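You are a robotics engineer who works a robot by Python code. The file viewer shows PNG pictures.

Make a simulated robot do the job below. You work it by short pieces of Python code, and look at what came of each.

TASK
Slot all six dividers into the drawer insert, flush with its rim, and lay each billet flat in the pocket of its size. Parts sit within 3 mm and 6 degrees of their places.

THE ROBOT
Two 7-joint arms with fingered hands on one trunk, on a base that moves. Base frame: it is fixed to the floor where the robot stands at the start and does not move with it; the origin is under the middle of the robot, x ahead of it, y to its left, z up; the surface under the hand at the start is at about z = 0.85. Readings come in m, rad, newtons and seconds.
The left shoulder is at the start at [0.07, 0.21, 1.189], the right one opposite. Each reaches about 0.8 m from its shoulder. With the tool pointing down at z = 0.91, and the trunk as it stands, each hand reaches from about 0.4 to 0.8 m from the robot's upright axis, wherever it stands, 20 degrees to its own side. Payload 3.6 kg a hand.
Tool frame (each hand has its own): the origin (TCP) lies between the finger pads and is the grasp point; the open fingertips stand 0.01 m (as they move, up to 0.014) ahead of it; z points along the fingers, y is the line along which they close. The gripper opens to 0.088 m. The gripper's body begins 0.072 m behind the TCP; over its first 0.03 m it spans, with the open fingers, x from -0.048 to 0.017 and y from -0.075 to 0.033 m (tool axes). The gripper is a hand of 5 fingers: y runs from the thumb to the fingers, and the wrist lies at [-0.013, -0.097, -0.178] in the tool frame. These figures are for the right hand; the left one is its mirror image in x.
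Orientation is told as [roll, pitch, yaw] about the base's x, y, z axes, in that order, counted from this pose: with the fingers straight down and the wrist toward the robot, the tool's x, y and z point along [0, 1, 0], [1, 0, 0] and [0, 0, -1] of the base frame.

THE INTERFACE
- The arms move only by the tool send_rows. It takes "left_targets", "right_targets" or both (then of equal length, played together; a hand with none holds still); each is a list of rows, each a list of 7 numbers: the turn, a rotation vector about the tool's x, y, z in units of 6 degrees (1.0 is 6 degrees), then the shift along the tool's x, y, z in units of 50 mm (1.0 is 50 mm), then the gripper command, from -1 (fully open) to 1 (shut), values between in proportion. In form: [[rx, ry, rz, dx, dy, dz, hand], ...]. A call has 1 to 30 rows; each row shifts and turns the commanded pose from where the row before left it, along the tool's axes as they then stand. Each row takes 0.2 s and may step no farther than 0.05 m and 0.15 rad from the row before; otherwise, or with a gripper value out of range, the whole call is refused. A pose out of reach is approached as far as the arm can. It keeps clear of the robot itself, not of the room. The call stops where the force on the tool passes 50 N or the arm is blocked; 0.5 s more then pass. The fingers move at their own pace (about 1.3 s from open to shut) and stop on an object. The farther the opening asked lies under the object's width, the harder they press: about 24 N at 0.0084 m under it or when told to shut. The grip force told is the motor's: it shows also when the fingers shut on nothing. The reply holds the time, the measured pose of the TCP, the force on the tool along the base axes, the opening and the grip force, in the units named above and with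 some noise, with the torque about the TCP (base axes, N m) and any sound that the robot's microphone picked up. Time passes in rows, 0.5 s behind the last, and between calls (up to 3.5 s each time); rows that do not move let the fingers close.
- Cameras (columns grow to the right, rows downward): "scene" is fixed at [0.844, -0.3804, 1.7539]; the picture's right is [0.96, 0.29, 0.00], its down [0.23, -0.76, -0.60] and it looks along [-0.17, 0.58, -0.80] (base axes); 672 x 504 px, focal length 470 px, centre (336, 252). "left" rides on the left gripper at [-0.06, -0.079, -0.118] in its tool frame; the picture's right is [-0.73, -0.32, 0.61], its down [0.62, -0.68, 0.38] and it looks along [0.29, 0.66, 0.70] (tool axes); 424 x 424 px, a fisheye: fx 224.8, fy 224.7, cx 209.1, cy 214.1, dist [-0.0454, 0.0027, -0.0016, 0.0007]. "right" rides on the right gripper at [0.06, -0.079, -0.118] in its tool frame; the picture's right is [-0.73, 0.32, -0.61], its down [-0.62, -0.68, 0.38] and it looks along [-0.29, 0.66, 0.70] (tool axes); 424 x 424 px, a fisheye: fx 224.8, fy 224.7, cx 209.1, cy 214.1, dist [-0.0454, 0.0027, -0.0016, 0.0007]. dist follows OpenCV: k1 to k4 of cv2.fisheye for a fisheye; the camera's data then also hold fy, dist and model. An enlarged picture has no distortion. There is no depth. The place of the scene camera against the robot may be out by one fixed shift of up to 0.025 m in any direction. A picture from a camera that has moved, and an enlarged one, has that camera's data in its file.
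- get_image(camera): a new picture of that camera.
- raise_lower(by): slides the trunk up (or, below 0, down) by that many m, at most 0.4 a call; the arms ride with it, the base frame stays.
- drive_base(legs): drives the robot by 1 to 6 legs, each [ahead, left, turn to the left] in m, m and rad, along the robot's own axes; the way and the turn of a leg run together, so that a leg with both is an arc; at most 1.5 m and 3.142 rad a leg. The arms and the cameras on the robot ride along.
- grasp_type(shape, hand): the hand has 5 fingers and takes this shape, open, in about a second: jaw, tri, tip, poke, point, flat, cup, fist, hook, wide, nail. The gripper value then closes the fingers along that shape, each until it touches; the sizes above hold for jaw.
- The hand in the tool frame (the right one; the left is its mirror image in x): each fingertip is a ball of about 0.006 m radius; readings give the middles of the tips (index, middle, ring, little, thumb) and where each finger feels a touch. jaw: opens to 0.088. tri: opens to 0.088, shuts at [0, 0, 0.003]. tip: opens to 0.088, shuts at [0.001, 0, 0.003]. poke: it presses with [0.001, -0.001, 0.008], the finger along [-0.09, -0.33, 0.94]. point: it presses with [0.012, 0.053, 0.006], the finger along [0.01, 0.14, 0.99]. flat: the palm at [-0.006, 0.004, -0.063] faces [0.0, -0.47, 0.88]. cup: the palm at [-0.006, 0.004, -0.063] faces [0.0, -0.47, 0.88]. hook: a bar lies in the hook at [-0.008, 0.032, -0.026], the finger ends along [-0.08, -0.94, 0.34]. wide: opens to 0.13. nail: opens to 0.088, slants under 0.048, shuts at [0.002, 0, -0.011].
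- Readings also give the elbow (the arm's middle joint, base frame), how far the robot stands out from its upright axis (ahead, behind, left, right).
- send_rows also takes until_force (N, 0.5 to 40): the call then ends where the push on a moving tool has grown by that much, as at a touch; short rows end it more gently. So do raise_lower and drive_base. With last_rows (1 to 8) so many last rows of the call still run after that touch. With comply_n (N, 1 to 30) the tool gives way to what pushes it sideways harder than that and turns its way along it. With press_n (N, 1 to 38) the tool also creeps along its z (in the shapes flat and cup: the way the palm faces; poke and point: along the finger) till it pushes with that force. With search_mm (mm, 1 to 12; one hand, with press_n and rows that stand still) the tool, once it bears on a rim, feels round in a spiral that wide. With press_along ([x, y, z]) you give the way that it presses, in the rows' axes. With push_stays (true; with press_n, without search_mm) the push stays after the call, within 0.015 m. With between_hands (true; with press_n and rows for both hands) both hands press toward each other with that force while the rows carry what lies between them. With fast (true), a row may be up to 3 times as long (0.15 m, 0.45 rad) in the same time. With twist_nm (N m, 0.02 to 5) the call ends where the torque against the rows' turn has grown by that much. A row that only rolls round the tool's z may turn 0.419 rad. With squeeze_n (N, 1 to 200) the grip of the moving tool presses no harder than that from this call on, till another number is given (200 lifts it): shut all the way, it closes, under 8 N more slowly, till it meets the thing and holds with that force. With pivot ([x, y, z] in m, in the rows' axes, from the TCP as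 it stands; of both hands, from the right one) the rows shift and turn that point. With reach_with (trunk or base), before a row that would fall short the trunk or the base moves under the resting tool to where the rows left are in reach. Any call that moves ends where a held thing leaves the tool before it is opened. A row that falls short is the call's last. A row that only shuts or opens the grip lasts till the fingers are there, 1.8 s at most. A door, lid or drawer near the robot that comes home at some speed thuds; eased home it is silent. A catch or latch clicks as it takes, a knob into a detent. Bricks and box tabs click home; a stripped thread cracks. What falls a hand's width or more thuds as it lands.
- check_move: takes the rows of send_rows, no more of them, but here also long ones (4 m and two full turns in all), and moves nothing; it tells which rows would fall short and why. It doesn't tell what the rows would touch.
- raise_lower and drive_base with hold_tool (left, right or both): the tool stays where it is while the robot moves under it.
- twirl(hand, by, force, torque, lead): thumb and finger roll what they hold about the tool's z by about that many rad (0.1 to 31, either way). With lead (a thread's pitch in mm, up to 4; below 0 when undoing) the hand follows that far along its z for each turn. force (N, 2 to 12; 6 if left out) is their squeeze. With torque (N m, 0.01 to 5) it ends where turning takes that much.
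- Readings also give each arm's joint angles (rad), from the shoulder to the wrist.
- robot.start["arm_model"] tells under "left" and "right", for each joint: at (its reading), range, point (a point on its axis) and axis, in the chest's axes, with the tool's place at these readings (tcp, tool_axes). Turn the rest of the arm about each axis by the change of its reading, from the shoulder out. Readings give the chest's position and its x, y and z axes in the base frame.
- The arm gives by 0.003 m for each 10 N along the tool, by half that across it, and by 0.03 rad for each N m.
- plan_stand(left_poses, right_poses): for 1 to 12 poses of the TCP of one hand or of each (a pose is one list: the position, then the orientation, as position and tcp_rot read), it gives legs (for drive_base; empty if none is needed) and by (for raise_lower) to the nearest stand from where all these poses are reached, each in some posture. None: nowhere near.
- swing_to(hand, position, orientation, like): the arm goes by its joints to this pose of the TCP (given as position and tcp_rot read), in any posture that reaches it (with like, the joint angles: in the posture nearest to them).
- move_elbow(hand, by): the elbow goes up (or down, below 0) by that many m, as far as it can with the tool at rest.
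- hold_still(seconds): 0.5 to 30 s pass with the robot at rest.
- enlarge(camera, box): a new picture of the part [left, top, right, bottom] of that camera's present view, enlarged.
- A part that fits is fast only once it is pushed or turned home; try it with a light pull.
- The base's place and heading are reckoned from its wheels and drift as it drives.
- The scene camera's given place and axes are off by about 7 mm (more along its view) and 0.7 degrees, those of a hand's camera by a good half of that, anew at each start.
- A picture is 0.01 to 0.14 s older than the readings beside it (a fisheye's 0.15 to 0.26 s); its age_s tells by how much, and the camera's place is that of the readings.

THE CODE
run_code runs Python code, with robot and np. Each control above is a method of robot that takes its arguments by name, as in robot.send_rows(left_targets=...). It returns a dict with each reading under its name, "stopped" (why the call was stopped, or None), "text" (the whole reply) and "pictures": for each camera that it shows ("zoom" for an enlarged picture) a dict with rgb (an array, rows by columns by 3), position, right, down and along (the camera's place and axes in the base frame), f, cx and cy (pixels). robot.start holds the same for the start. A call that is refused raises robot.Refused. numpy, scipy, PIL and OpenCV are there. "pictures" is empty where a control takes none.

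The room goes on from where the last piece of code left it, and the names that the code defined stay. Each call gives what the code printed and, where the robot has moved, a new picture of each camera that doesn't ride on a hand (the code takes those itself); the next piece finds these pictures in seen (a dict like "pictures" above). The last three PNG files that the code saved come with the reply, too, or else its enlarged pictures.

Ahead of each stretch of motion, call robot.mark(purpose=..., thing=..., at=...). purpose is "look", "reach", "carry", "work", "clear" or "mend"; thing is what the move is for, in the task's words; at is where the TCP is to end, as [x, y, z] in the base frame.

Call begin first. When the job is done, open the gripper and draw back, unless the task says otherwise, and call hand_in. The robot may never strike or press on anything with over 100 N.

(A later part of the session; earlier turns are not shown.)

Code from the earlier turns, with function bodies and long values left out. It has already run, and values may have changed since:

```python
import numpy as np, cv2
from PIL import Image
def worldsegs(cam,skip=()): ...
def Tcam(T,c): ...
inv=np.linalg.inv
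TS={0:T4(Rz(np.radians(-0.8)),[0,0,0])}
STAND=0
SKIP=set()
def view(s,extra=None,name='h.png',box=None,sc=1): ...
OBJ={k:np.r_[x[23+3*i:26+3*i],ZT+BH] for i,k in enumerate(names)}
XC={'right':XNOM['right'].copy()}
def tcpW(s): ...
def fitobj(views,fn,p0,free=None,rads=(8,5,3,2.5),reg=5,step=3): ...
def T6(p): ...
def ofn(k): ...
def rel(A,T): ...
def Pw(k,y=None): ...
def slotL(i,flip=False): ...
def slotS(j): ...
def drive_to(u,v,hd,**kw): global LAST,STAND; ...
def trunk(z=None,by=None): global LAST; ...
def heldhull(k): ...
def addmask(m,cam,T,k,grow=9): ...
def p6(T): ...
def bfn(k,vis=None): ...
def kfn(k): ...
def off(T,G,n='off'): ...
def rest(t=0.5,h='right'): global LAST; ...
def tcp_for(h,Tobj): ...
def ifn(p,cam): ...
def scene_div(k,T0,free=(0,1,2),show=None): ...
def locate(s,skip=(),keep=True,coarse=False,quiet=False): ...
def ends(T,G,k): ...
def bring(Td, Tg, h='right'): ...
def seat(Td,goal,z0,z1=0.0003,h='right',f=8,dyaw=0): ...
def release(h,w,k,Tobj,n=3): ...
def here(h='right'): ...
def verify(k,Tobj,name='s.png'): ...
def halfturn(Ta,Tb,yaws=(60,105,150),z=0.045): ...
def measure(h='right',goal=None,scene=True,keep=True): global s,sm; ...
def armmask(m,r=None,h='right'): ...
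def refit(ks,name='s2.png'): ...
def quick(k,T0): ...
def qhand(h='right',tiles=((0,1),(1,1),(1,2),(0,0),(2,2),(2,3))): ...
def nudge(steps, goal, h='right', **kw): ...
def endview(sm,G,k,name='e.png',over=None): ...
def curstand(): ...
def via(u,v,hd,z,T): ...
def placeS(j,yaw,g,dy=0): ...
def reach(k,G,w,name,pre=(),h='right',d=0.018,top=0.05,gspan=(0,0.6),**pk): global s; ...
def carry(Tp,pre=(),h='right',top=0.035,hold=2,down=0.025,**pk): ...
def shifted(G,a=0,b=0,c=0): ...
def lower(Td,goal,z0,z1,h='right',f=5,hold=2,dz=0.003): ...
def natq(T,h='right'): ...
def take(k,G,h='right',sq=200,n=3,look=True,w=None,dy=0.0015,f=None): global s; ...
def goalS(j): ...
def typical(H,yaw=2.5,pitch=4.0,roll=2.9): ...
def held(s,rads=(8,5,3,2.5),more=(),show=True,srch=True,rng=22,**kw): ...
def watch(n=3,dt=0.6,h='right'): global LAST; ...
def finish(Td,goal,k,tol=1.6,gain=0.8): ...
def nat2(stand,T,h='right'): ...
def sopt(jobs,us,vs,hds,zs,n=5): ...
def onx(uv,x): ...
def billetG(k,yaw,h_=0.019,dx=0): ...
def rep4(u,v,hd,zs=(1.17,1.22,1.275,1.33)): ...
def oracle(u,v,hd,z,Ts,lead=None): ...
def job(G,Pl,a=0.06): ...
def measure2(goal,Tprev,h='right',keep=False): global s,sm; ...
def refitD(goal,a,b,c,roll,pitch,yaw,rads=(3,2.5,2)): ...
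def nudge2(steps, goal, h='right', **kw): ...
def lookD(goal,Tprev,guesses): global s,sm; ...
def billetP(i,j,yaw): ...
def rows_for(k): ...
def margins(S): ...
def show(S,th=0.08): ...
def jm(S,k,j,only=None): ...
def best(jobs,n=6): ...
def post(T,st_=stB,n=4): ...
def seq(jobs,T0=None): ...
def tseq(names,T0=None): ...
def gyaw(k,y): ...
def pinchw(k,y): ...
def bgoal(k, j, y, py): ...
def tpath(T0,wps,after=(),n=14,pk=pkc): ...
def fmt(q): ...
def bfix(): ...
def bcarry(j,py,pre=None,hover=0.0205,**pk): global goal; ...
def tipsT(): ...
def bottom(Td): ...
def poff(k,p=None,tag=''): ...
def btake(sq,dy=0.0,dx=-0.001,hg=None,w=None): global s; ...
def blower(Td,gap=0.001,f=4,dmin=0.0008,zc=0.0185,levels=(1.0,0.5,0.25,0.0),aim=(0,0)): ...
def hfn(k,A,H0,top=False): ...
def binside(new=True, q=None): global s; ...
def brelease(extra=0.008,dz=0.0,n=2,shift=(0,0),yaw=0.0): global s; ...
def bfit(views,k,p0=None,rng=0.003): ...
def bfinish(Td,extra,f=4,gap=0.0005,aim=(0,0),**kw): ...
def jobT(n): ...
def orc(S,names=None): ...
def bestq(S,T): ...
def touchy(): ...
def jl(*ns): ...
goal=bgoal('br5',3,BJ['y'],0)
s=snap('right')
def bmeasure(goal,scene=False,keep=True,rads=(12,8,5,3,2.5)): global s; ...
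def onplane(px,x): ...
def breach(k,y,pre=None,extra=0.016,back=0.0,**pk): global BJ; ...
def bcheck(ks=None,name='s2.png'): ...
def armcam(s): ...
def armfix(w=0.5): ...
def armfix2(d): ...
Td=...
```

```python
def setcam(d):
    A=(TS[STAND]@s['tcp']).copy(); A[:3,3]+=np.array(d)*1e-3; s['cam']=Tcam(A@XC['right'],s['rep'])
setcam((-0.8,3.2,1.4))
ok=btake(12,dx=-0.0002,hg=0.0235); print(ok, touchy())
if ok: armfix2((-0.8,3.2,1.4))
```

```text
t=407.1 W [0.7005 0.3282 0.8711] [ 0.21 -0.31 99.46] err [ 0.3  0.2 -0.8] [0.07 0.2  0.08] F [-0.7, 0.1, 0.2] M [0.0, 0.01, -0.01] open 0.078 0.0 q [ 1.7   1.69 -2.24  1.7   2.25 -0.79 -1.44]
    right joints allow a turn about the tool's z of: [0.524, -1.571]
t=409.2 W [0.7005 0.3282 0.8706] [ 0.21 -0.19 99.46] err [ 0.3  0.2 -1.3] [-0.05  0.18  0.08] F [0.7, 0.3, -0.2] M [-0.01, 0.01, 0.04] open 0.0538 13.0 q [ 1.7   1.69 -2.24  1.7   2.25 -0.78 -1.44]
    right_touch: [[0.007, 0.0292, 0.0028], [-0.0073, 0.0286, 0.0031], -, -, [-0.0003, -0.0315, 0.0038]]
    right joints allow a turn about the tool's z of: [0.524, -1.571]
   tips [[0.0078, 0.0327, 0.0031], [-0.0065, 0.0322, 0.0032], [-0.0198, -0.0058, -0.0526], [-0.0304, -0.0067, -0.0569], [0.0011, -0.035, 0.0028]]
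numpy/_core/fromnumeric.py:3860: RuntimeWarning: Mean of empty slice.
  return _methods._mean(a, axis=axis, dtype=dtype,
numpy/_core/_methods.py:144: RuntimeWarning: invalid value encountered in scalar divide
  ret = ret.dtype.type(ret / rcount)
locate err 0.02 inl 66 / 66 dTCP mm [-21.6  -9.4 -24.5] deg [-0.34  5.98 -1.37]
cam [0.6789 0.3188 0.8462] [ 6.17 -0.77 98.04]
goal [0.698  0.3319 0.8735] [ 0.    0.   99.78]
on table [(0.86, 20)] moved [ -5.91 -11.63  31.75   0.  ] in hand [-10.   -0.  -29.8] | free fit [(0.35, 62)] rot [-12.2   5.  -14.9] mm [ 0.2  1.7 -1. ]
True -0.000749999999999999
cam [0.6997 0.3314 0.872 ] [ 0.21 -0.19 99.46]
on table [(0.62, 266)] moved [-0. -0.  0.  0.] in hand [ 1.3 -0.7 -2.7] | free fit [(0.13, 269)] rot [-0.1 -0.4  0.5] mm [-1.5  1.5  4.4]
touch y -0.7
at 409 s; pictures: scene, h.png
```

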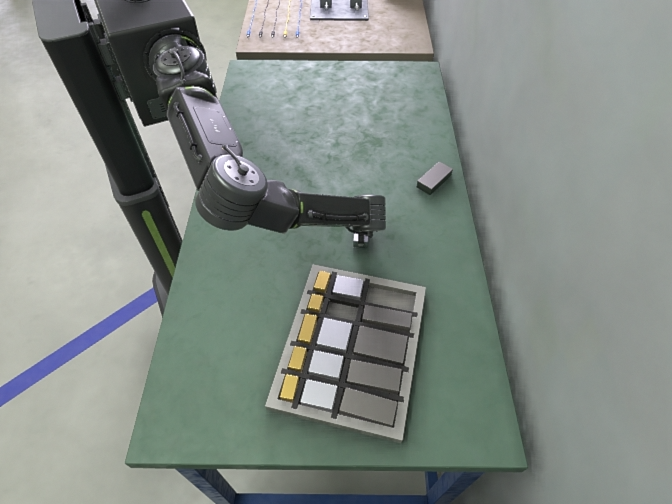

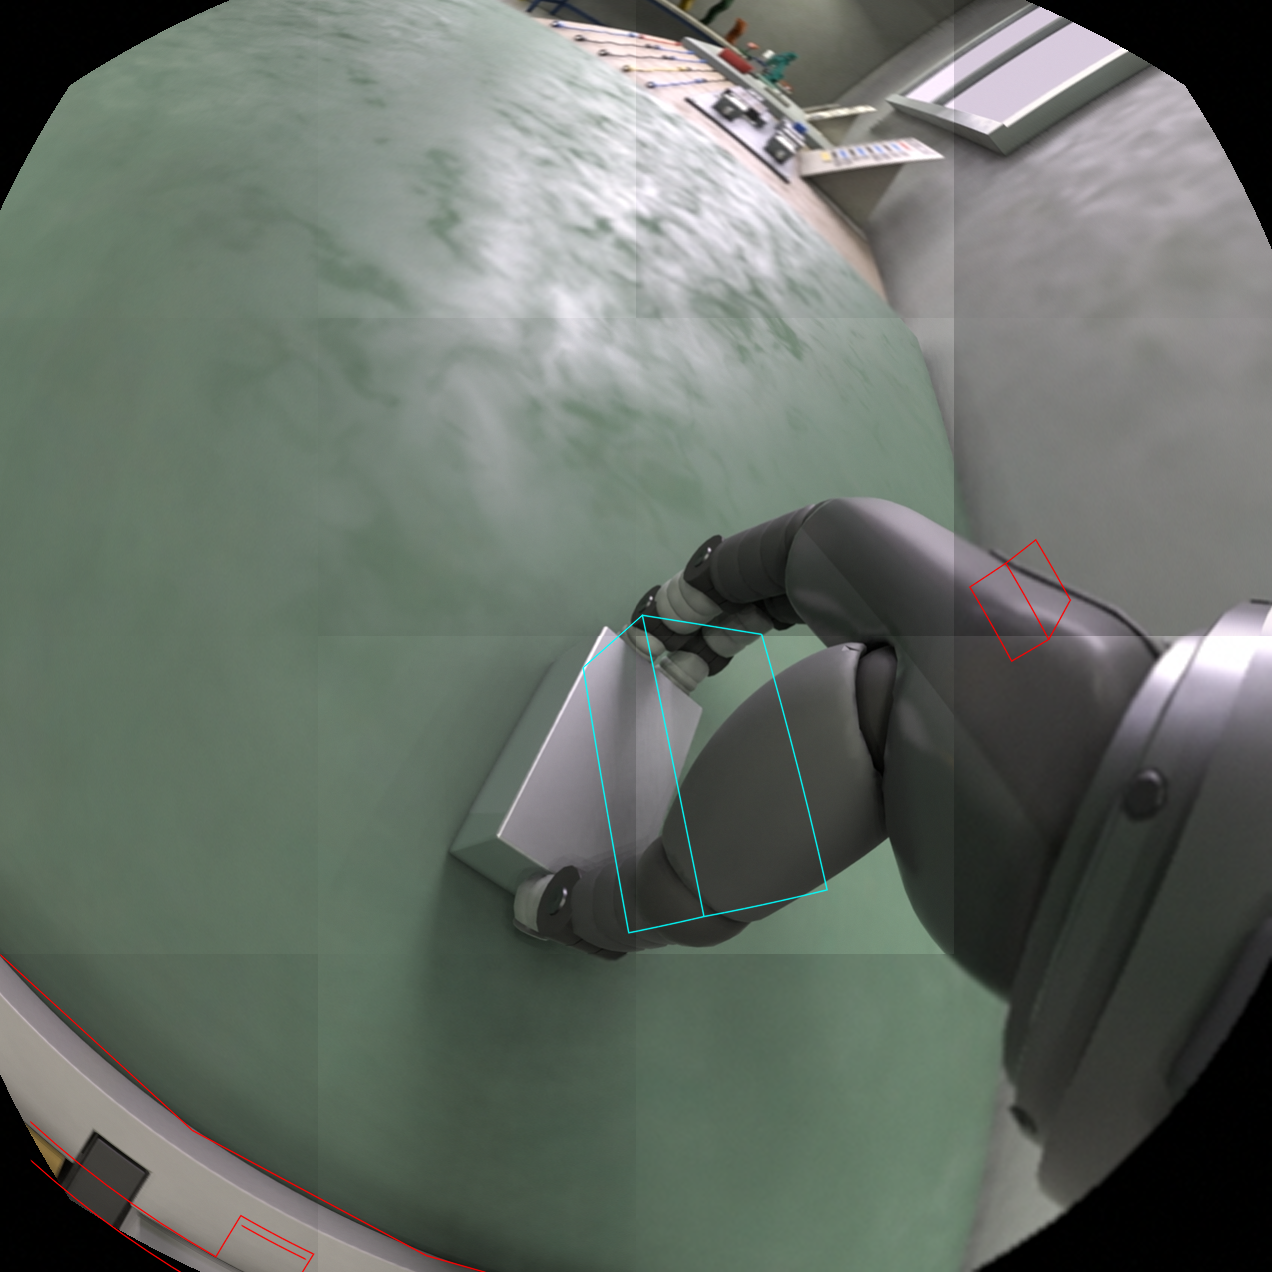

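```python
for z in (2.2,3.0,3.8,4.6,3.0): armfix2((-0.8,3.2,z))
fn,pose=hfn('al5',tcpW(s),BJ['H0']); s['segs']=worldsegs(s['cam'],SKIP); view(s,fn(np.zeros(6),s['cam'])(np.zeros(6)),box=(280,500,840,1000),sc=2)
```

```text
cam [0.6997 0.3314 0.8728] [ 0.21 -0.19 99.46]
on table [(0.6, 271)] moved [0.31 0.03 0.52 0.  ] in hand [ 1.  -0.5 -1.9] | free fit [(0.13, 269)] rot [-0.4 -0.7  0.3] mm [-0.6  0.6  1.6]
touch y -0.7
cam [0.6997 0.3314 0.8736] [ 0.21 -0.19 99.46]
on table [(0.52, 271)] moved [-0.27  0.9   0.98  0.  ] in hand [ 0.7 -0.2 -1.1] | free fit [(0.13, 268)] rot [-0.1 -0.4  0.3] mm [-1.   1.1  3. ]
touch y -0.7
cam [0.6997 0.3314 0.8744] [ 0.21 -0.19 99.46]
on table [(0.49, 272)] moved [ 0.02 -0.01  0.22  0.  ] in hand [ 0.5  0.  -0.3] | free fit [(0.13, 268)] rot [-0.1 -0.4  0.2] mm [-0.9  0.9  2.5]
touch y -0.7
cam [0.6997 0.3314 0.8752] [ 0.21 -0.19 99.46]
on table [(0.46, 272)] moved [ 0. -0. -0.  0.] in hand [0.2 0.3 0.5] | free fit [(0.13, 270)] rot [-0.1 -0.3  0.1] mm [-0.6  0.7  1.9]
touch y -0.7
cam [0.6997 0.3314 0.8736] [ 0.21 -0.19 99.46]
on table [(0.52, 271)] moved [-0.26  0.85  0.96  0.  ] in hand [ 0.7 -0.2 -1.1] | free fit [(0.13, 268)] rot [-0.1 -0.4  0.3] mm [-1.   1.1  3. ]
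touch y -0.7
at 409 s; pictures: h.png
```

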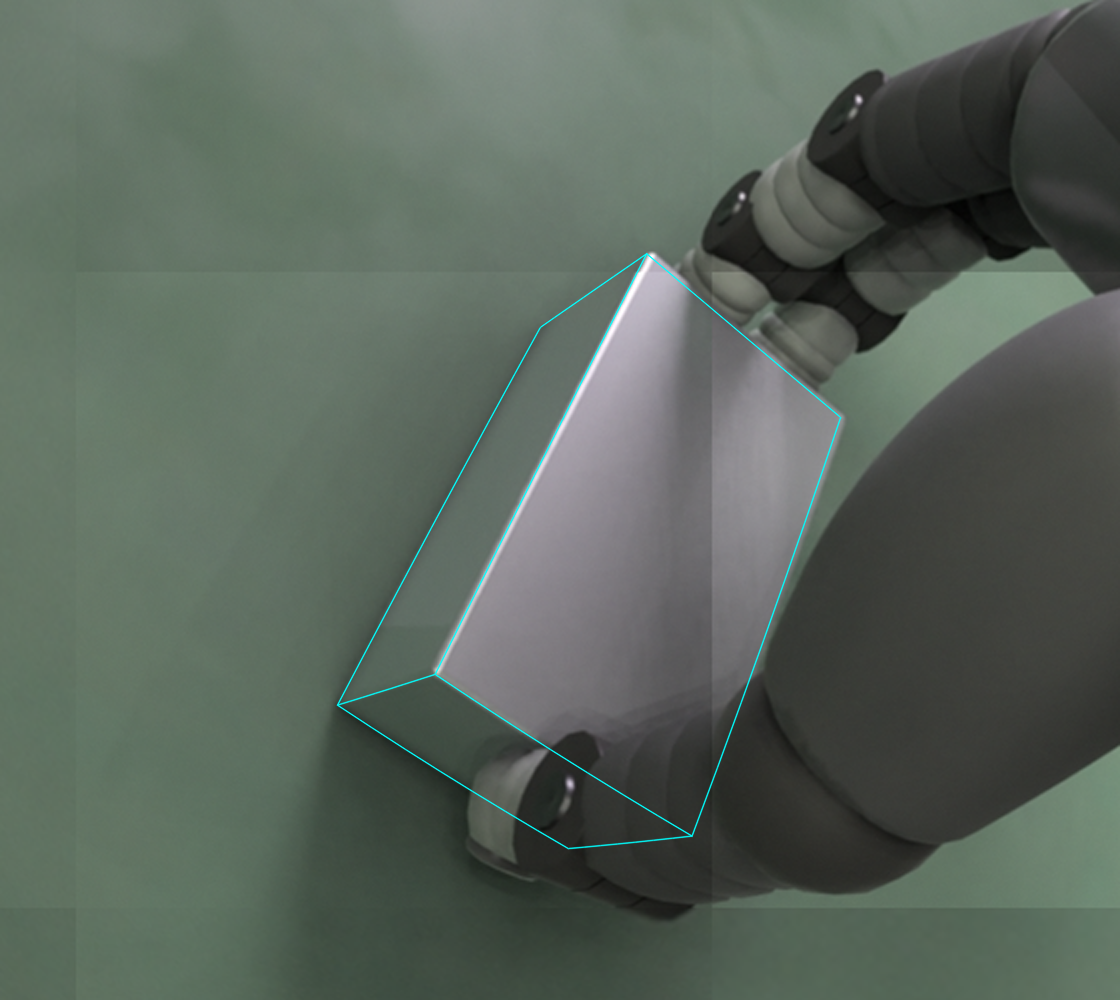

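```python
armfix2((-0.8,3.2,2.6))
if bcarry(3,0): Td=bmeasure(goal); b=bottom(Td)
```

```text
cam [0.6997 0.3314 0.8732] [ 0.21 -0.19 99.46]
on table [(0.6, 272)] moved [-0.15 -0.01  0.98  0.  ] in hand [ 0.9 -0.3 -1.5] | free fit [(0.13, 270)] rot [-0.1 -0.4  0.3] mm [-1.2  1.2  3.4]
touch y -0.7
rows 21
t=413.9 W [0.7124 0.1115 0.8981] [ 0.02 -0.13  3.26] err [-0.   0.6 -0.8] [-0.19  0.05  0.42] F [-0.1, 0.6, -2.5] M [-0.01, 0.0, -0.01] open 0.055 12.1 q [ 1.56  2.27 -2.06  1.94  0.92 -0.54  0.72]
    right_touch: [[0.0083, 0.0287, 0.0026], [-0.0072, 0.0289, 0.0035], -, -, [0.001, -0.0313, 0.0033]]
    right joints allow a turn about the tool's z of: [3.316, -0.175]
locate err 0.57 inl 1257 / 2194 dTCP mm [-1.9  1.6  2.9] deg [ 0.01 -0.15 -0.11]
  5dof [(0.09, 188)] rot [-0.3 -1.5  0.3] mm [ 0.6 -0.2  0.3]
  6dof [(0.1, 283)] rot [-0.2 -1.  -0.1] mm [ 1.8 -1.4 -3. ]
hand cam mm [-2.57  3.54 23.81] deg [-1.46 -0.34  0.2 ]
cam [0.7105 0.1131 0.901 ] [ 0.02 -0.29  3.15]
   bottom (insert x,y) mm [-2.42  2.91] height 23.8 tips over rim 19.8
at 414 s; pictures: scene, h.png
```

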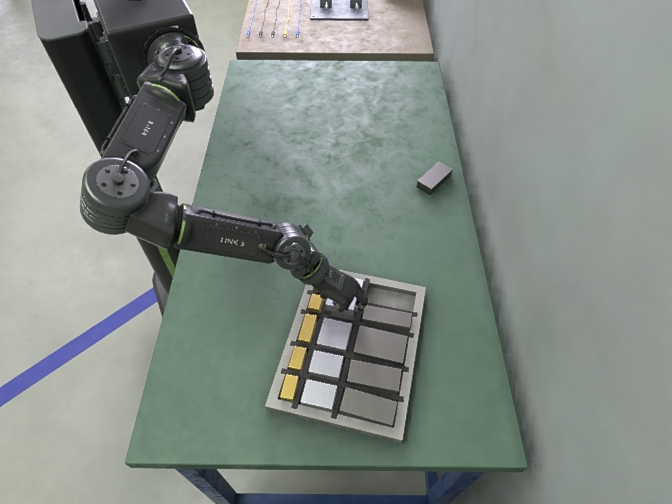

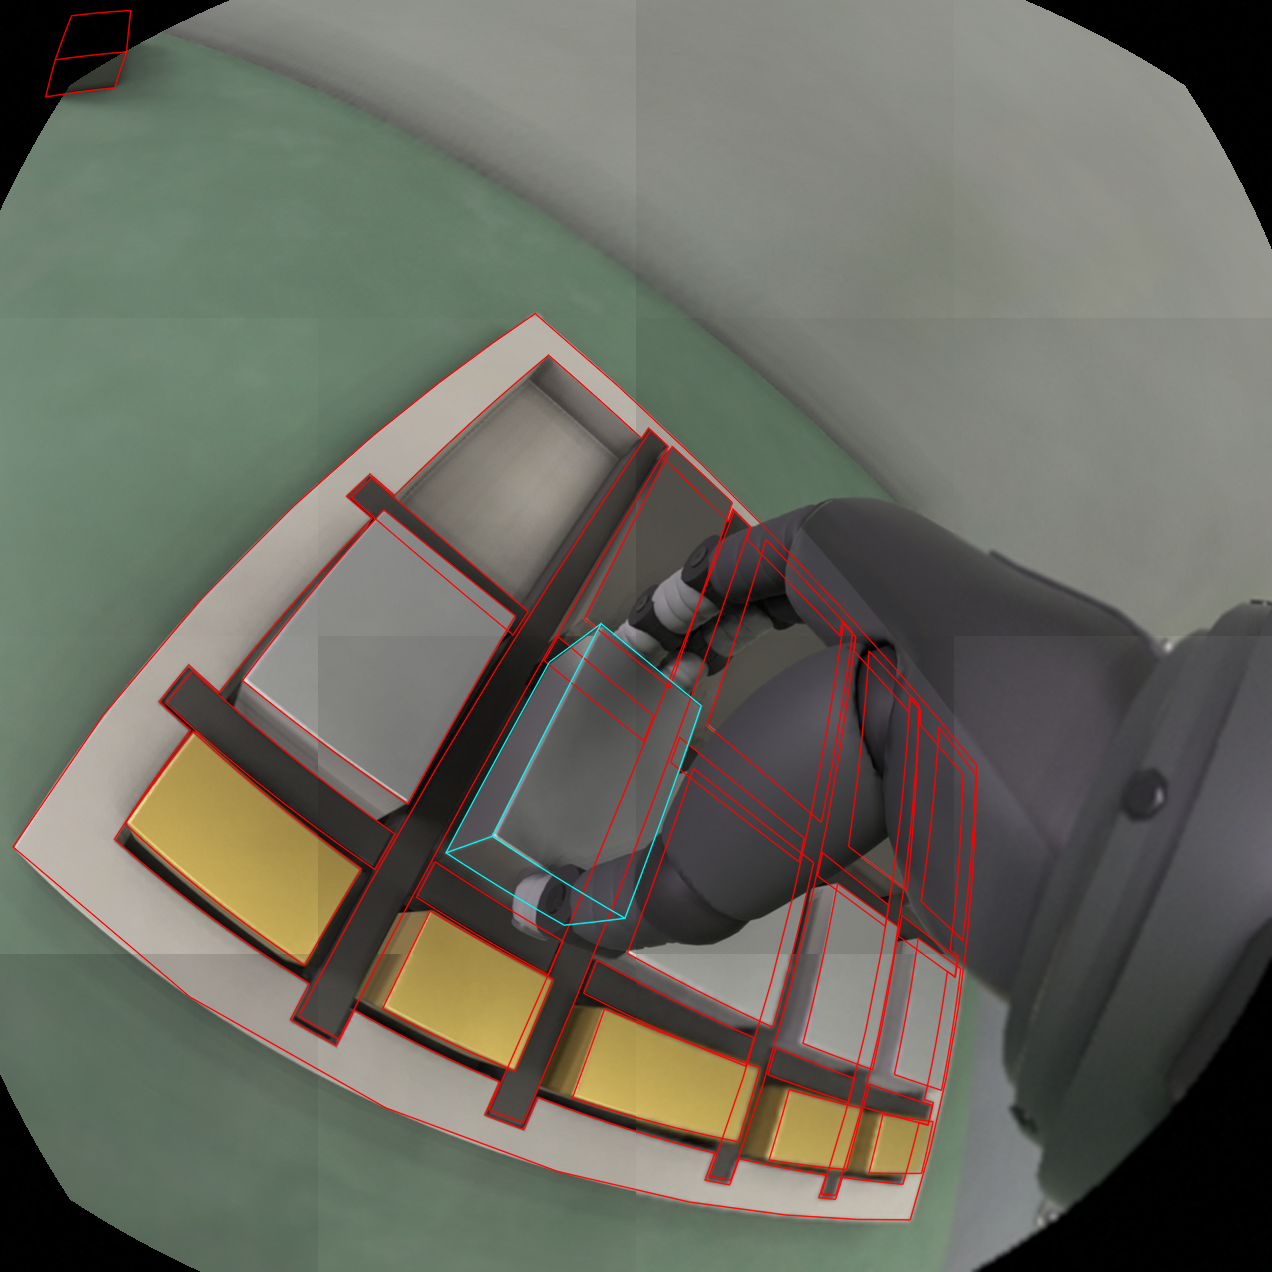

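```python
BJ['bias'][3:]=0; BJ['q']=np.zeros(6); Td=bmeasure(goal,keep=False); b=bottom(Td)
print(bfinish(Td,0.0005,f=4,gap=0.0015,aim=(0.0002,0)))
```

```text
locate err 0.57 inl 1249 / 2191 dTCP mm [-1.9  1.6  2.9] deg [ 0.01 -0.15 -0.11]
  5dof [(0.1, 190)] rot [-0.3 -1.5  0.3] mm [ 0.6 -0.2  0.3]
  6dof [(0.1, 282)] rot [-0.2 -1.  -0.1] mm [ 0.6 -0.2  0.4]
hand cam mm [-2.02  3.01 22.28] deg [-1.46 -0.34  0.21]
cam [0.7105 0.1131 0.901 ] [ 0.02 -0.29  3.15]
   bottom (insert x,y) mm [-1.87  2.38] height 22.3 tips over rim 19.8
level 1.0 drop mm 4.8
t=415.8 W [0.7142 0.1078 0.8812] [1.28 0.15 3.21] err [-0.5 -0.3 -0.1] [-0.38 -0.01  0.57] F [0.0, -0.4, -1.3] M [0.02, -0.02, -0.03] open 0.055 11.9 q [ 1.57  2.24 -2.12  1.87  0.94 -0.47  0.72]
    right_touch: [[0.008, 0.0285, 0.0031], [-0.0076, 0.0294, 0.0028], -, -, [0.0013, -0.0308, 0.0033]]
    right joints allow a turn about the tool's z of: [3.316, -0.175]
locate err 0.57 inl 1277 / 2261 dTCP mm [-0.3  2.8  0.9] deg [ 0.06 -0.09 -0.02]
 unchanged:   bottom (insert x,y) mm [1.24 0.2 ] height 3.4 tips over rim 1.2
  top fit [(0.03, 118)] rot [-0.2 -1.3  0.3] mm [-0.1 -0.2  0.3]
   mm [ 1.25 -0.49  3.51] deg [-0.15  0.01  0.08]
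   bottom (insert x,y) mm [ 1.24 -0.56] height 3.5 tips over rim 1.2
   bottom (insert x,y) mm [1.24 0.2 ] height 3.4 tips over rim 1.2
t=417.2 W [0.7144 0.1076 0.8809] [1.28 0.15 3.21] err [-0.3 -0.5 -0.4] [-0.38 -0.01  0.57] F [-0.7, 0.7, -0.2] M [-0.02, -0.03, 0.03] open 0.0611 0.1 q [ 1.57  2.24 -2.12  1.87  0.94 -0.47  0.72]
    right joints allow a turn about the tool's z of: [3.316, -0.175]
   tips [[0.0088, 0.0353, 0.0033], [-0.0068, 0.0355, 0.0026], [-0.0001, -0.0383, 0.0026]]
locate err 0.58 inl 1284 / 2317 dTCP mm [-0.6  2.3  1.2] deg [ 0.02 -0.15 -0.02]
   al5 [(0.04, 120)] off (insert x,y) mm [ 0.8  -1.65] yaw 0.14
True
at 417 s; pictures: scene, h.png, h2.png
```

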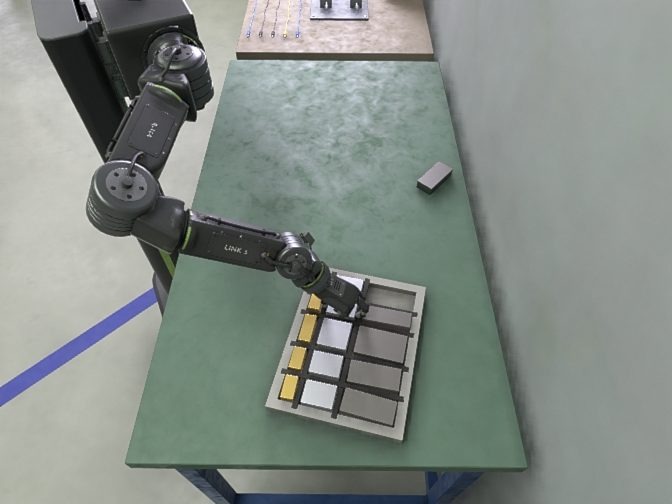

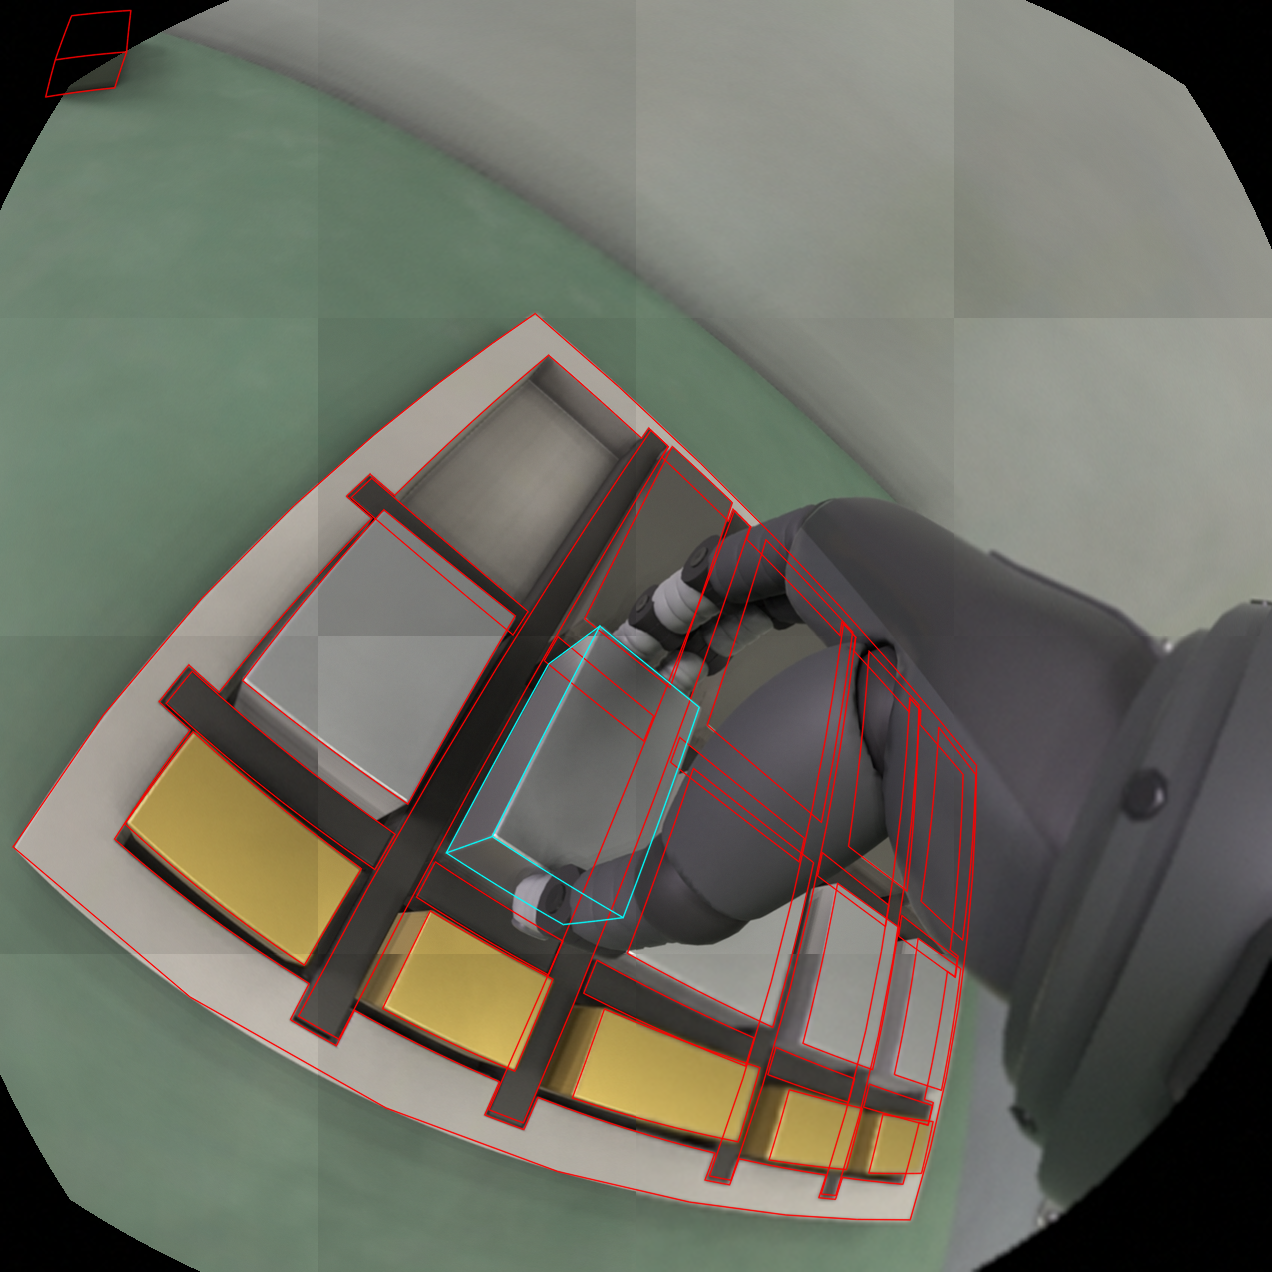

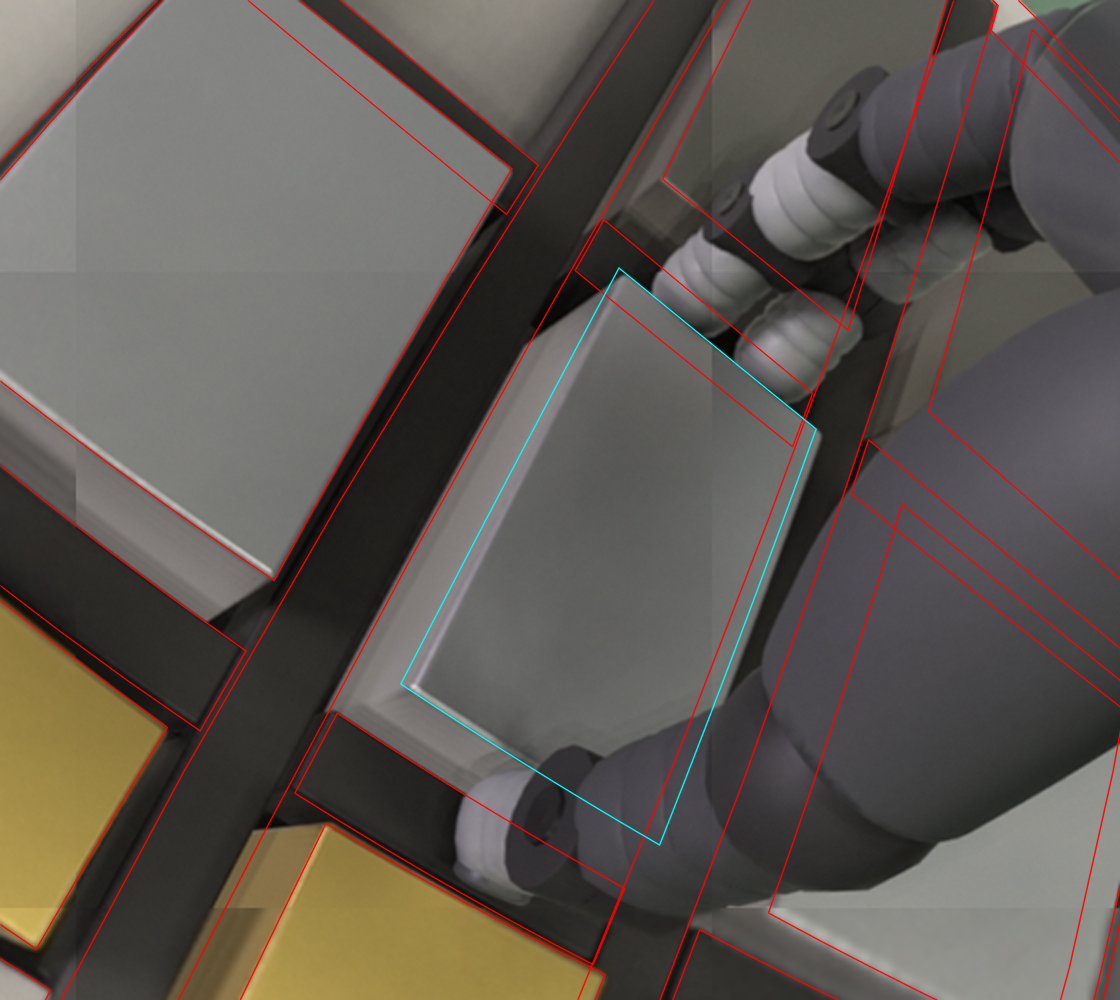

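```python
print(pinchw('st3',-25)); print(breach('st3',-25,back=0.002,extra=0.016)); bcheck(['al5','al2','br5','st2','al4','st4']);
```

```text
0.045031618215604106
t=422.1 W [0.8321 0.5781 0.8907] [  0.03  -0.12 -24.58] err [-1.8  1.1 -0.3] [-0.03 -0.12  0.48] F [0.5, -0.2, -0.5] M [-0.03, 0.0, 0.01] open 0.0613 0.0 q [ 1.54  0.66 -2.06  1.23  1.05 -1.26  1.98]
    right joints allow a turn about the tool's z of: [0.698, -1.222]
   tips [[0.0075, 0.0367, 0.0039], [-0.0069, 0.036, 0.0036], [-0.0219, -0.0066, -0.0461], [-0.0302, -0.0074, -0.0516], [0.0002, -0.0374, 0.0037]]
locate err 0.21 inl 133 / 141 dTCP mm [-0.3  5.   0.9] deg [-1.2   0.15 -0.53]
cam [0.8318 0.5831 0.8916] [ -1.12  -0.49 -25.11]
goal [0.8339 0.577  0.873 ] [  0.     0.   -25.06]
object moved [0.   0.   0.01 0.  ] [(0.18, 234)]
True
insert shift [-0.09  0.06  0.    0.  ] [(0.15, 1999)]
   al5 [(0.38, 238)] off (insert x,y) mm [ 0.05 -1.11] yaw 0.22
   al2 [(0.23, 252)] off (insert x,y) mm [0.76 0.44] yaw 1.66
   br5 [(0.47, 137)] off (insert x,y) mm [0.05 0.12] yaw 0.7
   st2 [(0.17, 352)] off (insert x,y) mm [0.74 2.15] yaw 1.86
   al4 [(0.25, 314)] off (insert x,y) mm [-0.81 -0.19] yaw -0.11
   st4 [(0.16, 436)] off (insert x,y) mm [-0.73 -0.48] yaw -0.4
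at 422 s; pictures: scene, h.png, s2.png
```

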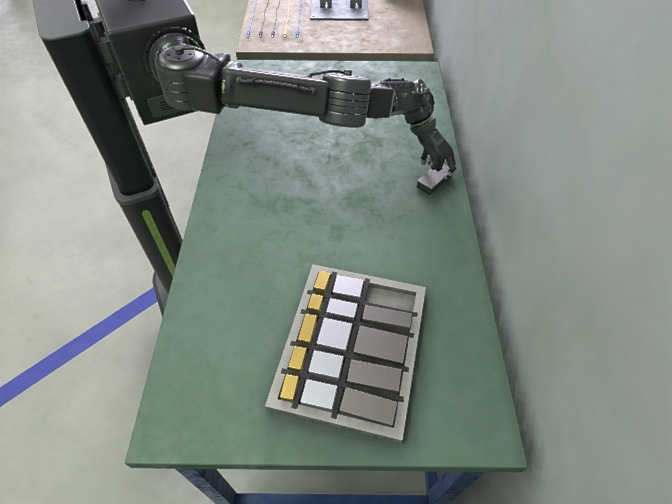

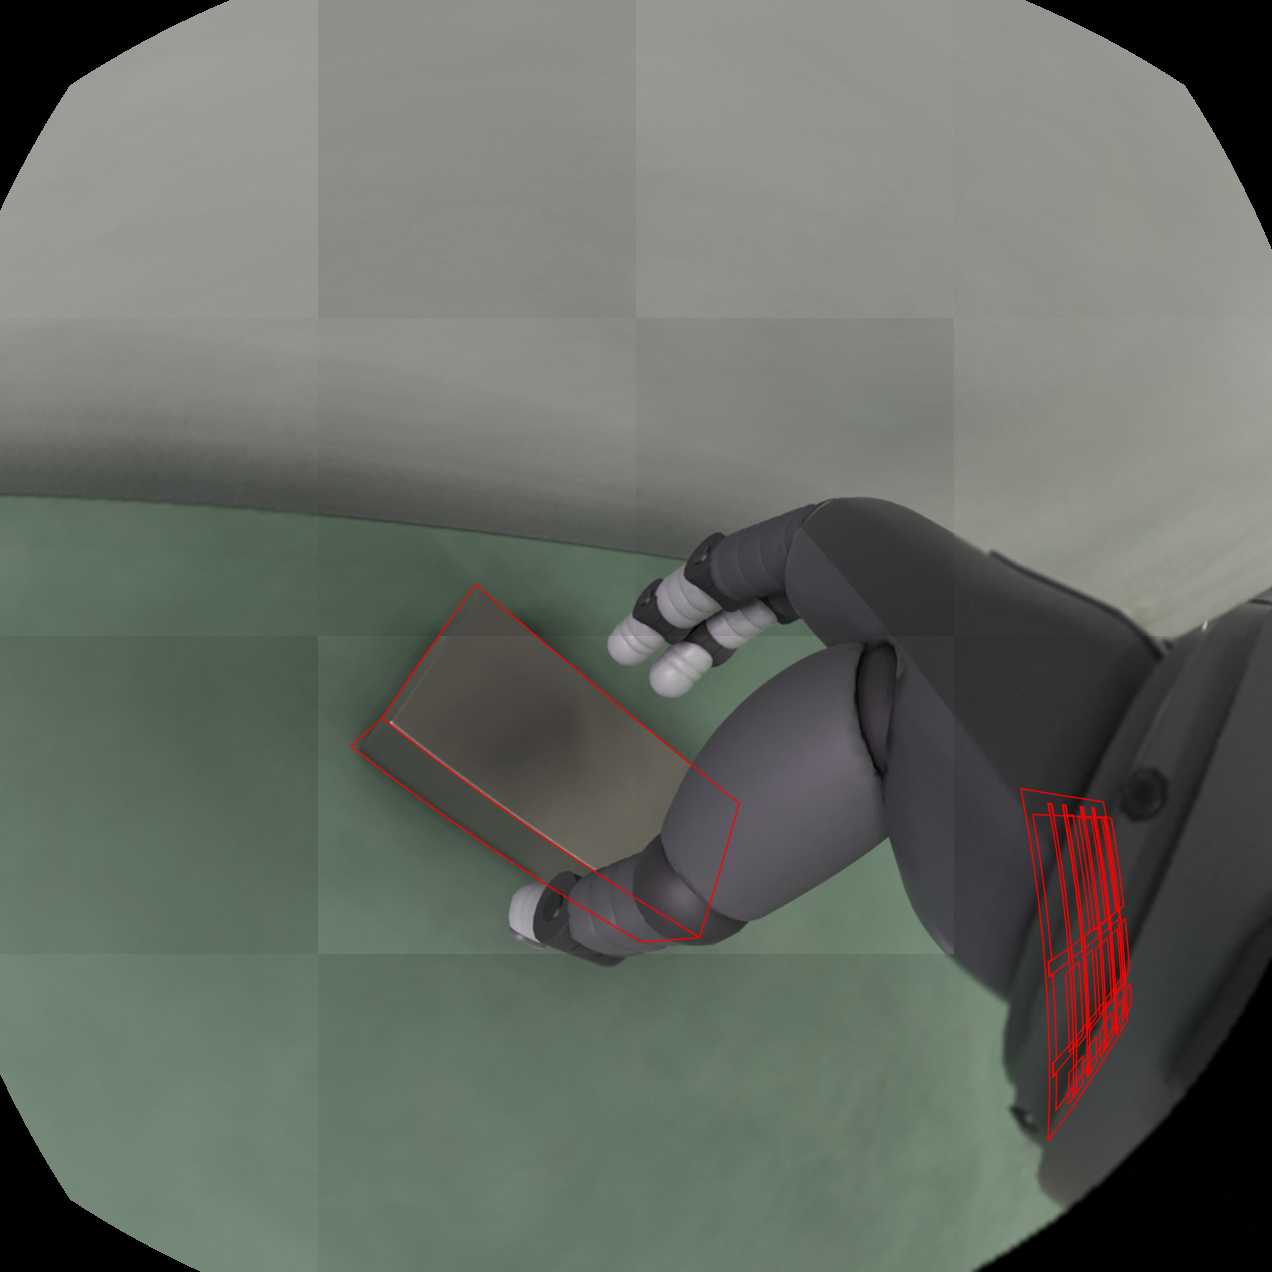

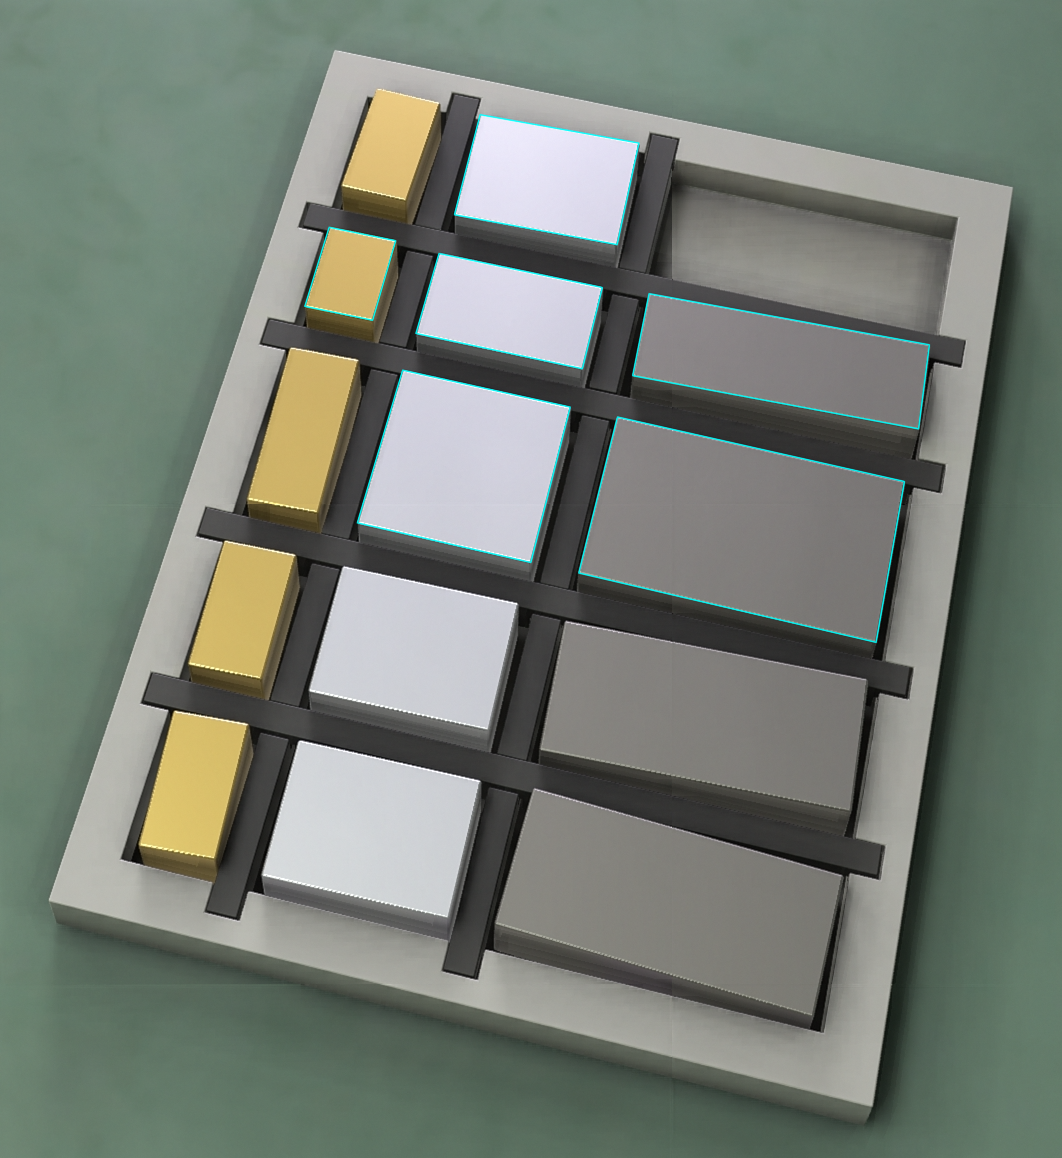

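```python
k='st3'; p_old=np.array(OBJ[k]).copy()
for z in (0.5,1.5,2.5):
    setcam((-1.0,6.0,z)); res=[]
    for dx in (-0.003,0,0.003):
        for dy in (-0.003,0,0.003):
            p,e=fitobj([s],ofn(k),p_old+[dx,dy,0,0],[0,1,2],rads=(6,4,3,2.5),step=2); res.append((e[0][1]/(0.4+e[0][0]),p,e))
    res.sort(key=lambda t:-t[0]); seen_=[]
    for sc,p,e in res:
        v=((inv(tcpW(s))@T6(p))[:3,3]*1e3).round(1)
        if not any(np.allclose(v,u,atol=0.3) for u in seen_): seen_.append(v); print(z,e,v,((p-p_old)*[1e3,1e3,57.3,0]).round(2))
setcam((-1.0,6.0,1.5)); s['segs']=worldsegs(s['cam'],SKIP|{k})
p,e=fitobj([s],ofn(k),p_old,[0,1,2],rads=(6,4,3,2.5),step=2)
view(s,ofn(k)(p,s['cam'])(p),box=(300,540,800,1000),sc=2.4)
Image.fromarray(np.asarray(s['im'])[540:1000,300:800].astype('uint8')).resize((1200,1104),Image.BICUBIC).save('raw.png')
```

```text
0.5 [(0.31, 420)] [-5.2  5.4 16.5] [-1.88 -0.45 -0.27  0.  ]
0.5 [(0.26, 315)] [-5.2  6.6 16.5] [-0.77 -0.93  0.07  0.  ]
0.5 [(0.37, 353)] [-3.2  5.5 16.5] [-1.01  1.36 -0.26  0.  ]
0.5 [(0.38, 332)] [-7.6  5.5 16.5] [-2.82 -2.67 -0.13  0.  ]
0.5 [(0.36, 311)] [36.9  6.  16.5] [16.13 37.6  -0.11  0.  ]
0.5 [(0.19, 121)] [-5.2  8.6 16.5] [ 0.99 -1.79 -0.15  0.  ]
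0.5 [(0.26, 88)] [-3.1  2.8 16.5] [-3.36  2.58  0.38  0.  ]
0.5 [(0.13, 54)] [-3.1  8.9 16.5] [2.16 0.03 0.41 0.  ]
1.5 [(0.3, 413)] [-5.3  6.1 17.5] [-1.35 -0.78 -0.09  0.  ]
1.5 [(0.33, 356)] [-3.2  6.1 17.5] [-0.47  1.06 -0.08  0.  ]
1.5 [(0.36, 332)] [-7.7  6.1 17.5] [-2.35 -3.   -0.01  0.  ]
1.5 [(0.43, 322)] [30.   6.4 17.5] [13.65 31.16 -0.06  0.  ]
1.5 [(0.18, 112)] [-5.3  9.5 17.5] [ 1.72 -2.23 -0.11  0.  ]
1.5 [(0.24, 83)] [-3.1  2.8 17.5] [-3.45  2.53  0.4   0.  ]
1.5 [(0.14, 54)] [-3.2  9.8 17.5] [ 2.89 -0.4   0.46  0.  ]
2.5 [(0.31, 399)] [-5.3  6.7 18.5] [-0.81 -1.1   0.2   0.  ]
2.5 [(0.3, 346)] [-3.3  6.7 18.5] [0.08 0.77 0.24 0.  ]
2.5 [(0.3, 344)] [-3.3  7.5 18.5] [ 0.75  0.41 -0.03  0.  ]
2.5 [(0.42, 328)] [-7.8  6.7 18.5] [-1.86 -3.36  0.19  0.  ]
2.5 [(0.56, 323)] [27.3  6.8 18.5] [12.92 28.54  0.24  0.  ]
2.5 [(0.18, 116)] [-5.4 10.3 18.5] [ 2.46 -2.67 -0.05  0.  ]
2.5 [(0.19, 86)] [-3.2  2.8 18.5] [-3.47  2.44  0.32  0.  ]
at 422 s; pictures: h.png, raw.png
```

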